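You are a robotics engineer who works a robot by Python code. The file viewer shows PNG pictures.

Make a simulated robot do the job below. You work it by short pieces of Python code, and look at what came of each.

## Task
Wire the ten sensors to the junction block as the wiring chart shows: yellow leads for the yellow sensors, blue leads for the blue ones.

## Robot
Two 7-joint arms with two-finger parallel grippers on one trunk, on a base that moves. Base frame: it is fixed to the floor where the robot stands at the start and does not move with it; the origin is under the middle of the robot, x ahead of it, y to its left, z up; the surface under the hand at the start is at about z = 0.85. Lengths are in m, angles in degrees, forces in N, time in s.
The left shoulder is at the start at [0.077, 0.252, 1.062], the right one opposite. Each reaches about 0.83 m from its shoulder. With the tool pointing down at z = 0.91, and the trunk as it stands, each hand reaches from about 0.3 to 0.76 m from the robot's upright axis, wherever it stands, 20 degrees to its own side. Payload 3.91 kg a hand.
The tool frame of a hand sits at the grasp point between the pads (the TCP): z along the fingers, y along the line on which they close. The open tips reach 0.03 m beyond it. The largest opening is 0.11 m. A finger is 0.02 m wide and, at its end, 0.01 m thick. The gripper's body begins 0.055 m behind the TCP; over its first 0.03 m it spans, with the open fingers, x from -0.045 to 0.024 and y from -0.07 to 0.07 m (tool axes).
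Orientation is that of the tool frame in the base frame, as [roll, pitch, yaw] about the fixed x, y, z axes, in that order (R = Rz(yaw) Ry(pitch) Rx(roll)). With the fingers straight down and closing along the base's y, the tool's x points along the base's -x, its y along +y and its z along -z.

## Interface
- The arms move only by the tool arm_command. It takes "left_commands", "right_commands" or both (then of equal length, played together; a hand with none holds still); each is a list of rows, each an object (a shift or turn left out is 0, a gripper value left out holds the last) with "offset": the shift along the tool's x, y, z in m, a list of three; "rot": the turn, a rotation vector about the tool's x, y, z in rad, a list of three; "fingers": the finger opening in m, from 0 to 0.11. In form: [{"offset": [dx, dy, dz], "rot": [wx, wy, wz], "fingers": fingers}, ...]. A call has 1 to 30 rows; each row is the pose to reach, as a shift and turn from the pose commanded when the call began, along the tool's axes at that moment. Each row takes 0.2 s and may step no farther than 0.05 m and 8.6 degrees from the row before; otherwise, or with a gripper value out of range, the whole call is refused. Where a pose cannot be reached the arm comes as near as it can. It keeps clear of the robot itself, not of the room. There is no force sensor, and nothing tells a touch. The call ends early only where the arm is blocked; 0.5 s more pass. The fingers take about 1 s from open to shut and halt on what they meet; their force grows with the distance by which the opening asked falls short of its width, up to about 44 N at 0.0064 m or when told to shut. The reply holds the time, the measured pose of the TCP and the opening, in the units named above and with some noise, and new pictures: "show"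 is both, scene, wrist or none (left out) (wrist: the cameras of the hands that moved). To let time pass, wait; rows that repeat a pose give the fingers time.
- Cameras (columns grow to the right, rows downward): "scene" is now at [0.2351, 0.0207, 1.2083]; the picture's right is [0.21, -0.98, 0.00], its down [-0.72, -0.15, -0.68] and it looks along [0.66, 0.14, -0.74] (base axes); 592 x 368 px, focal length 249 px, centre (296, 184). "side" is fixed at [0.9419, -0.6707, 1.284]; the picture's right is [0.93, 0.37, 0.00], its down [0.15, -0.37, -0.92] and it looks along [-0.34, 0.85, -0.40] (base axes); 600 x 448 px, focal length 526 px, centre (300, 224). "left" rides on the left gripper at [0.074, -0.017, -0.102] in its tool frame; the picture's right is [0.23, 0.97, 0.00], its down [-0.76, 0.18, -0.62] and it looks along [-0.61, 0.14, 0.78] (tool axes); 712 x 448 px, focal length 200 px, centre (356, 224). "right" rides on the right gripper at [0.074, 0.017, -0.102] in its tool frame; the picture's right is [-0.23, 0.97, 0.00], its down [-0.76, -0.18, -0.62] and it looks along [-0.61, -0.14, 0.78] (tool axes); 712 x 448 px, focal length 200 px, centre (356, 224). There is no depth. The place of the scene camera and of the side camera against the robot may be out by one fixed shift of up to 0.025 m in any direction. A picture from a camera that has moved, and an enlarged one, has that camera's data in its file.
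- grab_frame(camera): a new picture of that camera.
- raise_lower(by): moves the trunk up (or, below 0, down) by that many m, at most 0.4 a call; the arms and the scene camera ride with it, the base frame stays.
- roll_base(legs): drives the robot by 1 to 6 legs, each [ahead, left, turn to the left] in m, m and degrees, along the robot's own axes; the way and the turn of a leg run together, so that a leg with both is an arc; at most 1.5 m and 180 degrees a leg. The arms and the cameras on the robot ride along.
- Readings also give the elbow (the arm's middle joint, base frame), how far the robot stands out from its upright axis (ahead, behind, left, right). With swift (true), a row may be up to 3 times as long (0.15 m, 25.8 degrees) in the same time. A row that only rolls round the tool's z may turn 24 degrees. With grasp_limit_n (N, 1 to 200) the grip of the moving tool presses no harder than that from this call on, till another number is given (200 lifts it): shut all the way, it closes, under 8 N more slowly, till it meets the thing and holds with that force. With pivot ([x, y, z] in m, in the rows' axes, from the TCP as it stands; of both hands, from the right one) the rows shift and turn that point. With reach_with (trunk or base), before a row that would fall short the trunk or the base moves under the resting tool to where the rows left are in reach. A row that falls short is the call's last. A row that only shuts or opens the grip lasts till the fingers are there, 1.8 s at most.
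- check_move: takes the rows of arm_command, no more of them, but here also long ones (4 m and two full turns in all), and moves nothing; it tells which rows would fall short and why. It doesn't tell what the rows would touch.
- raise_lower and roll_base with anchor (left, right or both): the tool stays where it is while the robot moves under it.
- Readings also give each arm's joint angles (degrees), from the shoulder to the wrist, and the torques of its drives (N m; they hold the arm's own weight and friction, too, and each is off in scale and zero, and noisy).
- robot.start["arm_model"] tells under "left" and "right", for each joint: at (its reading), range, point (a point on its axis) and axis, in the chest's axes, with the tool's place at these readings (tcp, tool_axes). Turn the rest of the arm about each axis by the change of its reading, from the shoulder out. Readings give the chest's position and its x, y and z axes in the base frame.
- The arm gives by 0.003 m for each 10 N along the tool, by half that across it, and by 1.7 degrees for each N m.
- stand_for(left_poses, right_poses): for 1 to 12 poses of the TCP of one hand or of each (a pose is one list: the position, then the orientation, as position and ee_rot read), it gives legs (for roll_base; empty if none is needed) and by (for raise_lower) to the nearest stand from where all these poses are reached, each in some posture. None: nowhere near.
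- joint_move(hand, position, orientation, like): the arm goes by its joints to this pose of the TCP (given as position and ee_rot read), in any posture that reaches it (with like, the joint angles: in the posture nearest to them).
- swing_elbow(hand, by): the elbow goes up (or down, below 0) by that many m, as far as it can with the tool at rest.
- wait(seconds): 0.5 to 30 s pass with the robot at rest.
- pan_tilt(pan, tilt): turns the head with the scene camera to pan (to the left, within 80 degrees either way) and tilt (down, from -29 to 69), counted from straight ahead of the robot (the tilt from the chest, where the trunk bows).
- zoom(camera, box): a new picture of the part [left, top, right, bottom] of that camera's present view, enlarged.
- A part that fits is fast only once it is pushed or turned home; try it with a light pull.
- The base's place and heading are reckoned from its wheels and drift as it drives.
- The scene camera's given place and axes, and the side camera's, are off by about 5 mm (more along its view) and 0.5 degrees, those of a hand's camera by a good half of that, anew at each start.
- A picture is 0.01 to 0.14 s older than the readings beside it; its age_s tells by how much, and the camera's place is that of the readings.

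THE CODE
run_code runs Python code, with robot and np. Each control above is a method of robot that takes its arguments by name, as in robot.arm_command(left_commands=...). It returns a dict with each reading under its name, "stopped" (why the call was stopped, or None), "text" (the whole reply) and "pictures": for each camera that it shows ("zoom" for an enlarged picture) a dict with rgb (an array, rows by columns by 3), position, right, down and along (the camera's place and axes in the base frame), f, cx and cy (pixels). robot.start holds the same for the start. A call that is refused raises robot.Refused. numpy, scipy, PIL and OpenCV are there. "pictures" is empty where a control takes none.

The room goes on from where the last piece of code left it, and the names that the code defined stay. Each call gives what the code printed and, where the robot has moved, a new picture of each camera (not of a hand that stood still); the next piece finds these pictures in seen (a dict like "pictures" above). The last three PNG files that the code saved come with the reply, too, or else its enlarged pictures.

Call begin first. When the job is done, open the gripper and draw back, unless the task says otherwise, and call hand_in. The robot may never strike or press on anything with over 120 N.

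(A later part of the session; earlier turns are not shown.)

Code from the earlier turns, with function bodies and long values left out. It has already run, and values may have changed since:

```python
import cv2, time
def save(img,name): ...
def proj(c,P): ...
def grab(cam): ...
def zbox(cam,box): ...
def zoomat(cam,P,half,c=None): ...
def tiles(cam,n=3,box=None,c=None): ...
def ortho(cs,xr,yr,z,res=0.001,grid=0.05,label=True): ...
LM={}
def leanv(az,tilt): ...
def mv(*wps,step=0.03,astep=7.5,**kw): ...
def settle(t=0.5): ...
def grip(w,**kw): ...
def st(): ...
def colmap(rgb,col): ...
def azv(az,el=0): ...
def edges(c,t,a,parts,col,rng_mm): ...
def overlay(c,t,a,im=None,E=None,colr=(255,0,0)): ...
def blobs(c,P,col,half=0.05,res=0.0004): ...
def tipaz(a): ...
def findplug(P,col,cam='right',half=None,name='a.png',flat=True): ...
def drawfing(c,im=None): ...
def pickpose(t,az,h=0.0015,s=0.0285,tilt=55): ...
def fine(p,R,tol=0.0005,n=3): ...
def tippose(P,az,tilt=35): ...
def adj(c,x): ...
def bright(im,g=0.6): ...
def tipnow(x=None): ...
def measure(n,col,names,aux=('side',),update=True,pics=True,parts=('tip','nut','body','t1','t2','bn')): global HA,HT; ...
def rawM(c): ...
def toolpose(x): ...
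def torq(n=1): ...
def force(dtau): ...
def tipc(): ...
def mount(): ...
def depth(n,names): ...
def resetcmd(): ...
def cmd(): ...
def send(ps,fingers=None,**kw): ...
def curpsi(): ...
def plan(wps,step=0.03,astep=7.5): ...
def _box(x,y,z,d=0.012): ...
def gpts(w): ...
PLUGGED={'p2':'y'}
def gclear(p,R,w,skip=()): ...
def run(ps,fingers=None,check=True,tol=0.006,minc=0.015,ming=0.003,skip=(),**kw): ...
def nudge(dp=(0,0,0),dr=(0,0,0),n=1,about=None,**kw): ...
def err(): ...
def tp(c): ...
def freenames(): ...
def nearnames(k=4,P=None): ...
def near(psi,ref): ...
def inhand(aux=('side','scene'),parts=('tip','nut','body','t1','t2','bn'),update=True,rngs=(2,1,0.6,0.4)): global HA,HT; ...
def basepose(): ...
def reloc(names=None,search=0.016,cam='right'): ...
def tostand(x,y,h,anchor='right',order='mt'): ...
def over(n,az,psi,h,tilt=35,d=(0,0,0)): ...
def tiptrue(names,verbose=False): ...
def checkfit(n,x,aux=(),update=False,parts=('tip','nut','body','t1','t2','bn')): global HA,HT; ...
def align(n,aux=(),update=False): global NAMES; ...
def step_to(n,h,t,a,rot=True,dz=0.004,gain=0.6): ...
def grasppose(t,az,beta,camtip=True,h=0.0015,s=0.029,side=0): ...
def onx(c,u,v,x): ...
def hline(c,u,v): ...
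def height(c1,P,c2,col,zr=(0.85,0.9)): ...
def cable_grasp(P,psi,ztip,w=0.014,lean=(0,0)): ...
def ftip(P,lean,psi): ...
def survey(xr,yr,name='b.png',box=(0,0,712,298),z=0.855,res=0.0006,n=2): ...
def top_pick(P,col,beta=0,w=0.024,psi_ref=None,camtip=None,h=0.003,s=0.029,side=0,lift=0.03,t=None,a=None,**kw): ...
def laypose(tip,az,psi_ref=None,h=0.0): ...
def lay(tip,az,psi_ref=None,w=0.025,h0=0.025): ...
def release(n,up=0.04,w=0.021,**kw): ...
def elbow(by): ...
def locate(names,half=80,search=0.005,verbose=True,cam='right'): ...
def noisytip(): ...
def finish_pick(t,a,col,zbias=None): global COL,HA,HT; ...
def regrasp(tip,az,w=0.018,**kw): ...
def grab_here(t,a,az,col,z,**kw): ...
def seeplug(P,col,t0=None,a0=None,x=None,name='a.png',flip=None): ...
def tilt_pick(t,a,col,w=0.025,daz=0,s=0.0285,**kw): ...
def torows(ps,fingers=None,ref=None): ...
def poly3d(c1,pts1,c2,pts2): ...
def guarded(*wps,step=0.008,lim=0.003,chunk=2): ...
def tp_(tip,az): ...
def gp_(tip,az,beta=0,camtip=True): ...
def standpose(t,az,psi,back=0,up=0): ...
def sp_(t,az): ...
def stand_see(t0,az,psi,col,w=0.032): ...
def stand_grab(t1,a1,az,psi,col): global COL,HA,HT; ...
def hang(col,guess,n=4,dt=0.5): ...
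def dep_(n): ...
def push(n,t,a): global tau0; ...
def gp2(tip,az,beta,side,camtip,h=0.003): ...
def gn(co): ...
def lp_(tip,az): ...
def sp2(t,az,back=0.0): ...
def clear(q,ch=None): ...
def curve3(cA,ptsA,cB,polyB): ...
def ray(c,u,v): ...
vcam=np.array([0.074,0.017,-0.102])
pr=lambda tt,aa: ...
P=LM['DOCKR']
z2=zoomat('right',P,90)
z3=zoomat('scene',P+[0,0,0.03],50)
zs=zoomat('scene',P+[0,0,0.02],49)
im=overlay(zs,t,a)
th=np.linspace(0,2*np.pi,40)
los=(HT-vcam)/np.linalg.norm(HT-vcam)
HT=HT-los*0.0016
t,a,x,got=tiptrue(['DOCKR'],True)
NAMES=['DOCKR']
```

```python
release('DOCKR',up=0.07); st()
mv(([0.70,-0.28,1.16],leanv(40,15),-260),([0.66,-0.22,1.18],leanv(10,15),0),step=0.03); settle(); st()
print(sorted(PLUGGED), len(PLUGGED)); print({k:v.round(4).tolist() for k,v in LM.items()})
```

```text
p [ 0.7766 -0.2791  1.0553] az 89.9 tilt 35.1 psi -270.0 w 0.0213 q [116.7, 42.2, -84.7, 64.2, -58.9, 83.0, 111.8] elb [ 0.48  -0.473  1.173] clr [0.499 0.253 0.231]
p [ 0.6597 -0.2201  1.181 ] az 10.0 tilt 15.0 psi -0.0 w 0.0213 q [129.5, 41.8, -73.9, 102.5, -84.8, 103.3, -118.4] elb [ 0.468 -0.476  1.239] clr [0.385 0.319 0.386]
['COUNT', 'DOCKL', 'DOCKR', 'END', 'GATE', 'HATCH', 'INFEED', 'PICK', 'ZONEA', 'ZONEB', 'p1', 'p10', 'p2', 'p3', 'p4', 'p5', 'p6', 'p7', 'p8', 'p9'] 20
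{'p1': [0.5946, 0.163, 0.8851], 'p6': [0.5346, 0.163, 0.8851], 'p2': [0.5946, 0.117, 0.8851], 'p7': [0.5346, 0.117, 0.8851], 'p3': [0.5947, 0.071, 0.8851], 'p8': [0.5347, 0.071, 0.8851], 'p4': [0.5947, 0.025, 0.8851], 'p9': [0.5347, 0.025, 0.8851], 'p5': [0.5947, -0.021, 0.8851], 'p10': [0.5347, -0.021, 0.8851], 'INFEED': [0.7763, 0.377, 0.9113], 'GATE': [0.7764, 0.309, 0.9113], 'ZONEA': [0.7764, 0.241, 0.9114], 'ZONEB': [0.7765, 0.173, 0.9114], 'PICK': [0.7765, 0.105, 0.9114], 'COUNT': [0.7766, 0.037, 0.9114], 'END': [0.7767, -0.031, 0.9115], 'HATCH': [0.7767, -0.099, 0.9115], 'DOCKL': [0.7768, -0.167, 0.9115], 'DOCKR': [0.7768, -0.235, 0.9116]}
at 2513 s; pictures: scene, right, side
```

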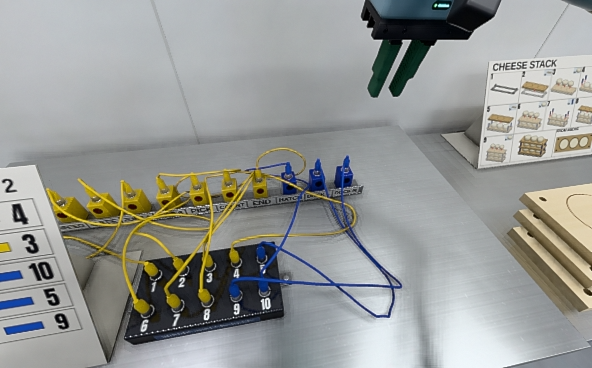

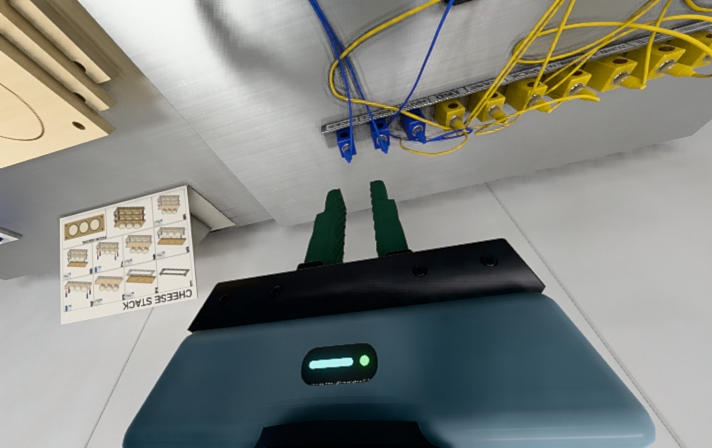

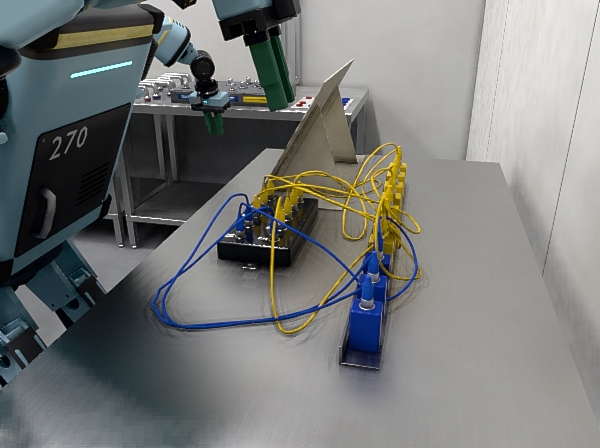

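```python
def mont(cam,names,half=60,crop=110,sc=1.2):
    out=[]
    for n in names:
        C=LM[n]+[0,0,0.016]; z=zoomat(cam,C,half); u,v=proj(z,C); r=int(0.04*z['f']/((C-z['position'])@z['along']))
        im=np.pad(bright(z['rgb'],0.8),((400,400),(400,400),(0,0))); u=int(u)+400; v=int(v)+400
        im=cv2.resize(im[v-r:v+r,u-int(r*0.8):u+int(r*0.8)],(280,350),interpolation=cv2.INTER_CUBIC).copy()
        cv2.putText(im,n,(4,20),0,0.7,(255,0,0),2); out.append(im)
    return np.hstack(out)
mv(([0.70,-0.10,1.12],leanv(10,30),5),step=0.03); settle()
r1=mont('right',['COUNT','END','HATCH','DOCKL','DOCKR'])
mv(([0.72,0.05,1.14],leanv(25,30),15),([0.73,0.14,1.14],leanv(35,30),25),step=0.03); settle(); st()
r2=mont('right',['INFEED','GATE','ZONEA','ZONEB','PICK'])
save(np.vstack([r2,r1]),'a.png')
```

```text
p [0.7312 0.1414 1.1419] az 35.0 tilt 30.0 psi 25.0 w 0.0213 q [125.5, -9.8, -78.1, 60.3, -102.9, 79.5, -133.6] elb [ 0.533 -0.188  1.232] clr [0.073 0.31  0.301]
at 2518 s; pictures: scene, right, side, a.png
```

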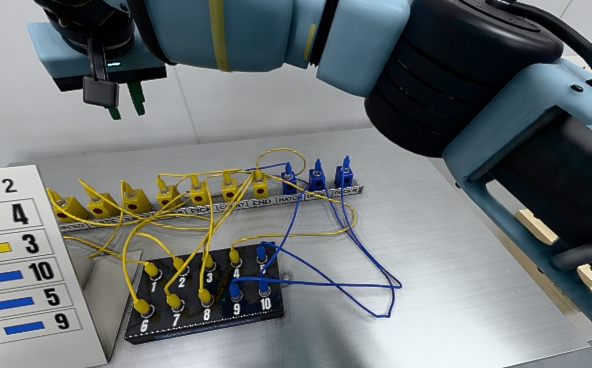

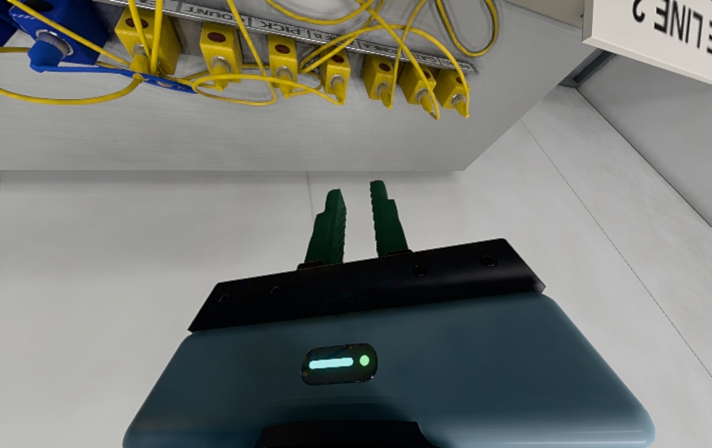

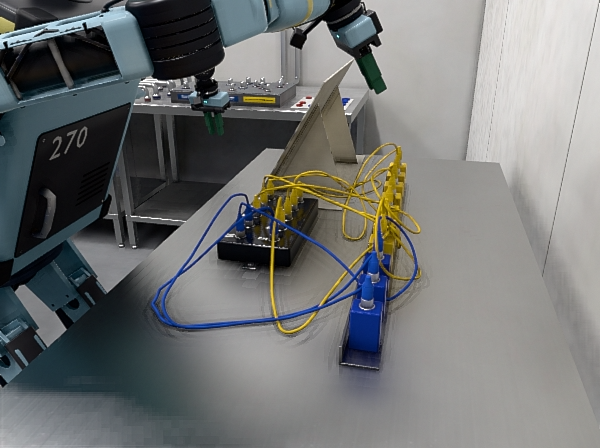

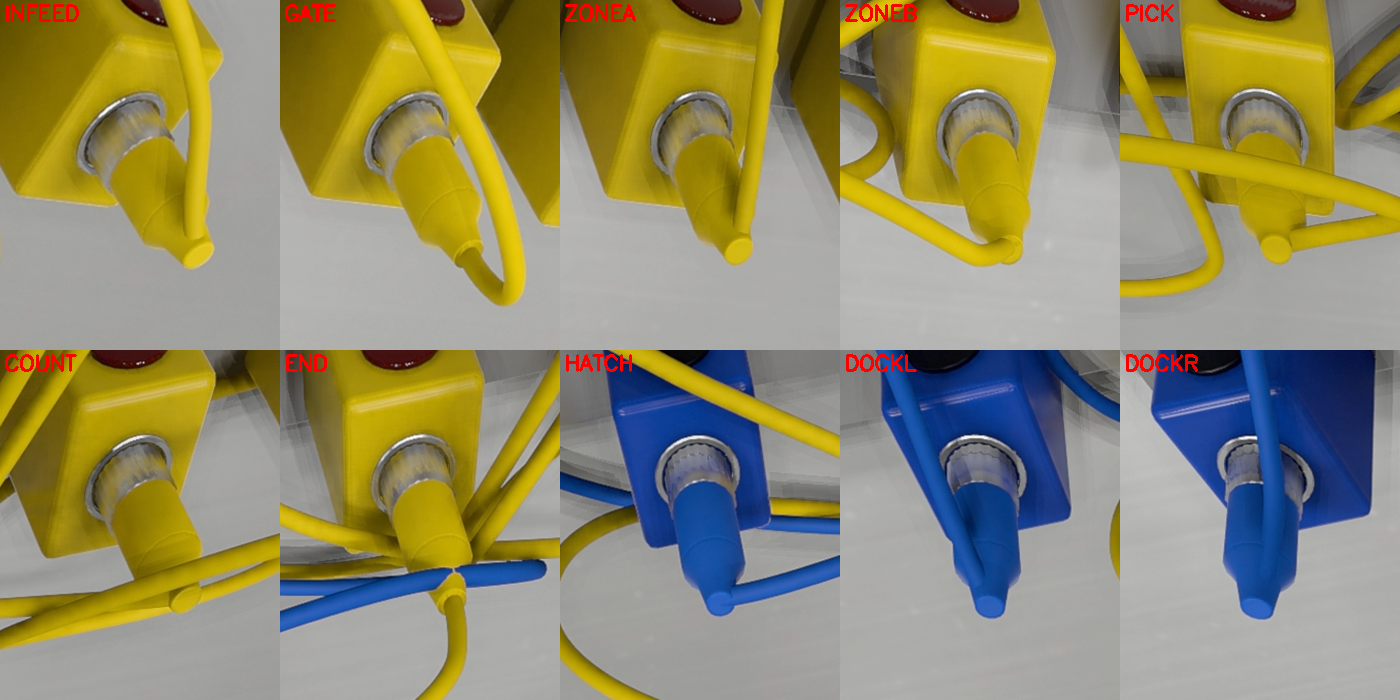

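```python
mv(([0.70,0.03,1.16],leanv(25,25),15),([0.66,-0.02,1.16],leanv(15,8),10),step=0.03); settle(); st()
c=grab('right'); cr=tiles('right',3,[60,0,712,298],c); save(ortho([c]+cr,(0.47,0.92),(-0.3,0.45),0.91,0.0006,grid=0),'b.png')
mv(([0.66,-0.30,1.16],leanv(10,15),0),step=0.03); settle()
r1=mont('scene',['p1','p2','p3','p4','p5'],half=50); r2=mont('scene',['p6','p7','p8','p9','p10'],half=50)
save(np.vstack([r1,r2]),'a.png')
z=zbox('scene',[30,130,410,366]); save(z['rgb'],'c.png')
```

```text
p [ 0.6587 -0.0209  1.1602] az 15.0 tilt 8.0 psi 10.0 w 0.0213 q [128.0, 9.9, -75.4, 82.7, -85.4, 104.2, -115.9] elb [ 0.534 -0.303  1.247] clr [0.195 0.327 0.368]
at 2523 s; pictures: scene, right, side, b.png, a.png, c.png
```

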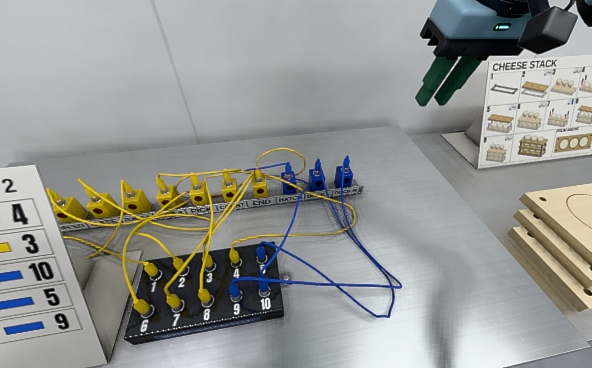

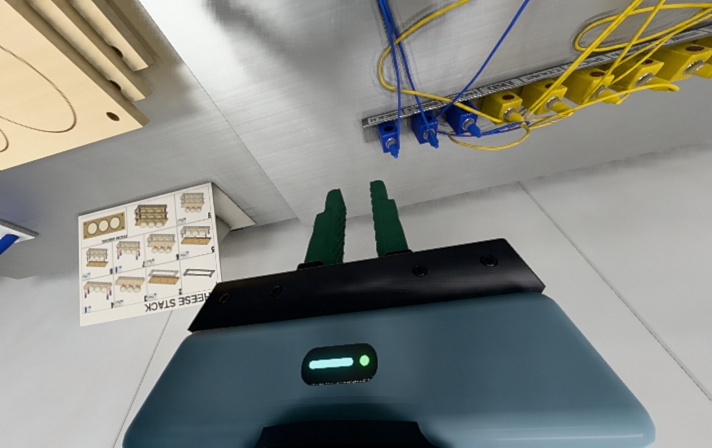

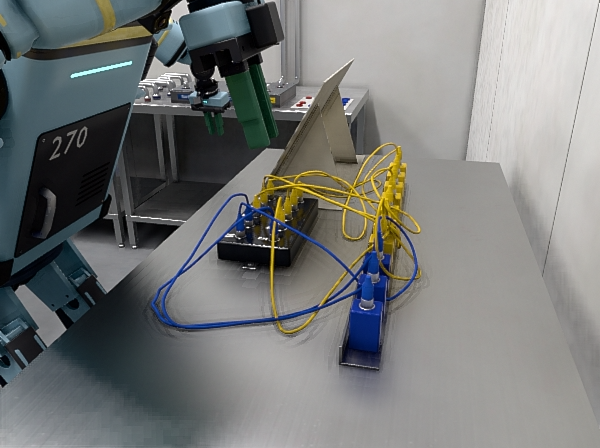

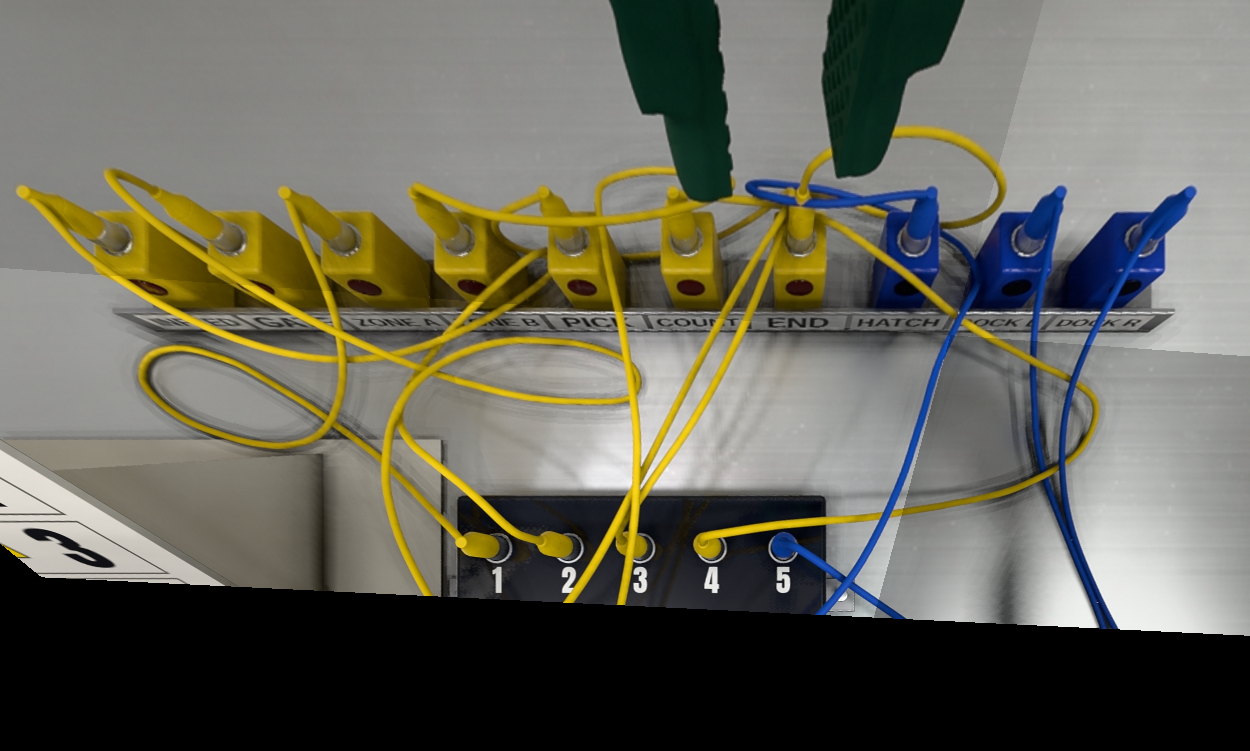

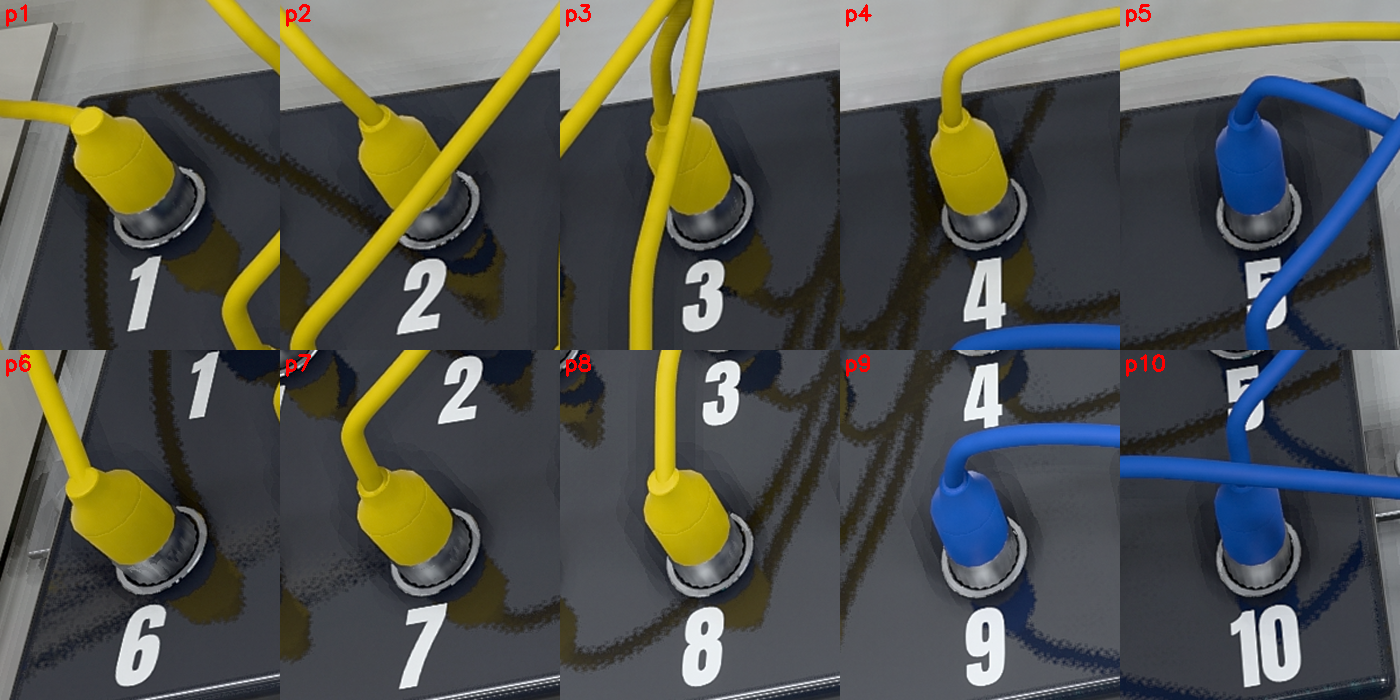

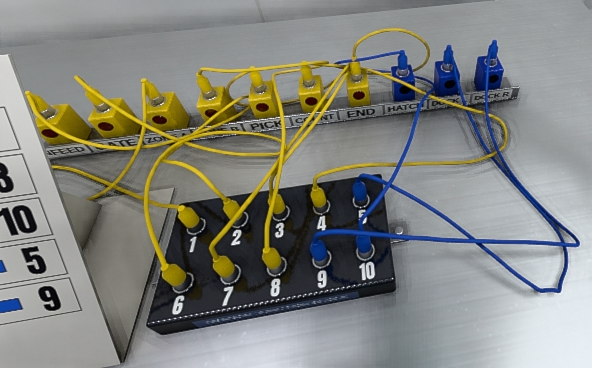

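```python
grip(0.08)
mv(([0.60,-0.36,1.18],leanv(10,15),0),step=0.03); settle()
tostand(0.0,0.06,0,anchor=None); settle(2); st()
r=robot.pan_tilt(pan=12,tilt=35)
z=robot.zoom(camera='scene',box=[40,110,340,296])['pictures']['zoom']; save(z['rgb'],'a.png')
print(r['text'][:1500])
```

```text
base [-0.    0.06 -0.42] None
p [ 0.4435 -0.2831  1.1804] az 9.3 tilt 15.0 psi -0.1 w 0.0796 q [123.9, 65.0, -63.8, 112.3, -81.9, 108.8, -131.5] elb [ 0.218 -0.48   1.201] clr [0.478 0.281 0.602]
t: 2531.1
left_position: [-0.0618, 0.7773, 0.9011]
left_ee_rot: [179.9, 14.9, -92.6]
left_grip_width: 0.02
left_joint angles: [84.6, 137.7, -103.5, 107.2, 89.3, -42.1, 52.2]
left_joint torques: [-6.18, 8.53, 5.42, -2.53, -0.12, 0.15, 0.03]
left_elbow: [-0.2143, 0.5314, 1.2661]
right_position: [0.4726, -0.2248, 1.1804]
right_ee_rot: [177.5, 14.8, -172.7]
right_grip_width: 0.0796
right_joint angles: [123.9, 65.0, -63.8, 112.3, -81.9, 108.8, -131.5]
right_joint torques: [13.95, -1.65, 5.98, -1.29, -0.02, -0.3, -0.02]
right_elbow: [0.2758, -0.4503, 1.2012]
trunk travel left (down, up): [-0.423, 0.092]
robot x, y, heading: [-0.0135, 0.0559, 7.3]
stands out: [0.473, 0.281, 0.752, 0.617]
chest position: [0.0279, 0.0623, 1.1685]
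chest axes: [[0.9035, 0.1159, -0.4126], [-0.1273, 0.9919, 0.0], [0.4093, 0.0525, 0.9109]]
head pan, tilt: [12.0, 35.0]
at 2531 s; pictures: scene, right, left, side, a.png
```

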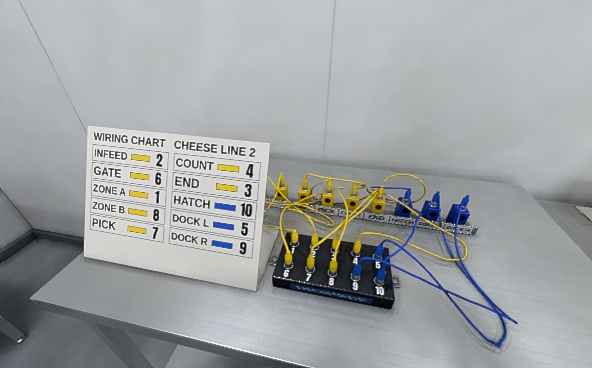

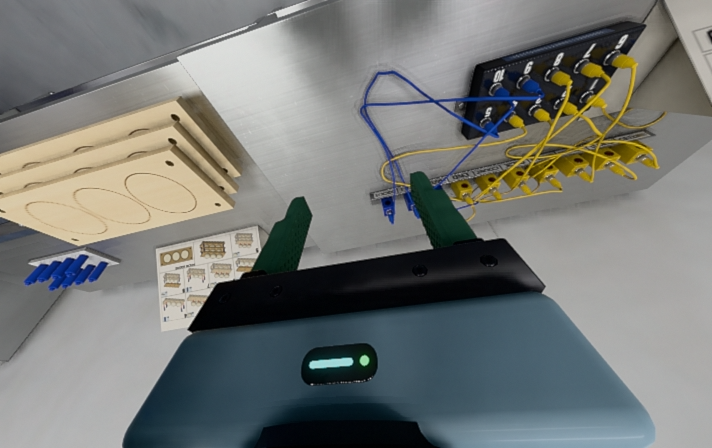

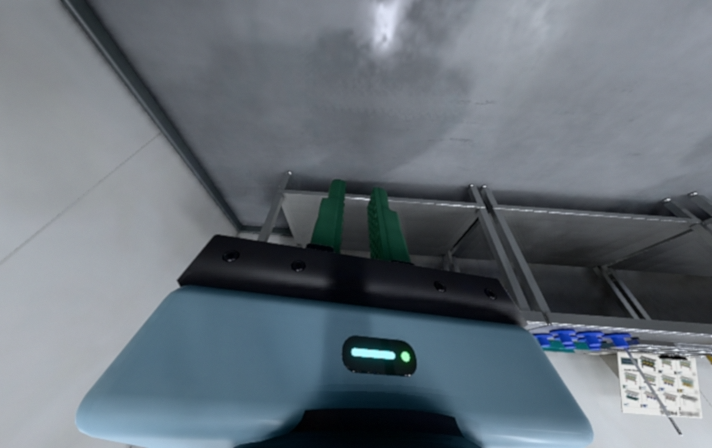

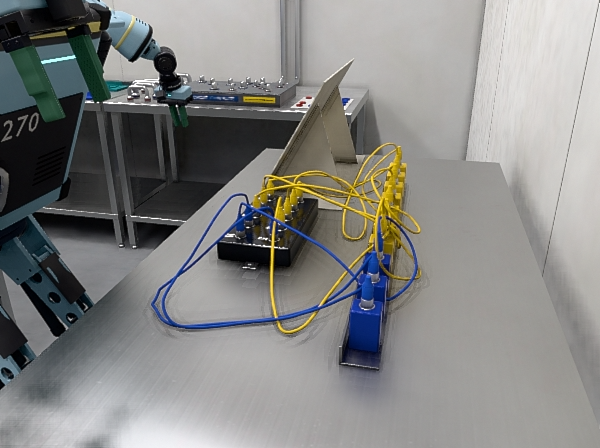

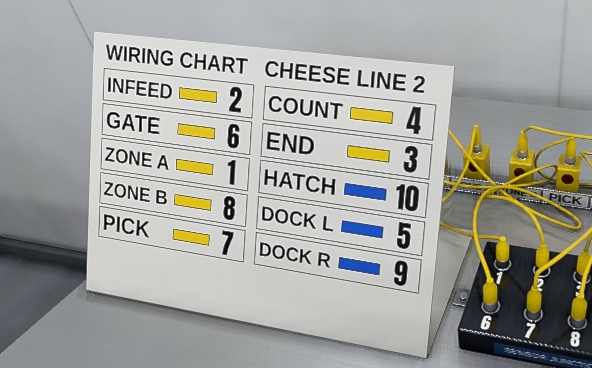

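Request:
hand_in()

```text
Handed in.
```

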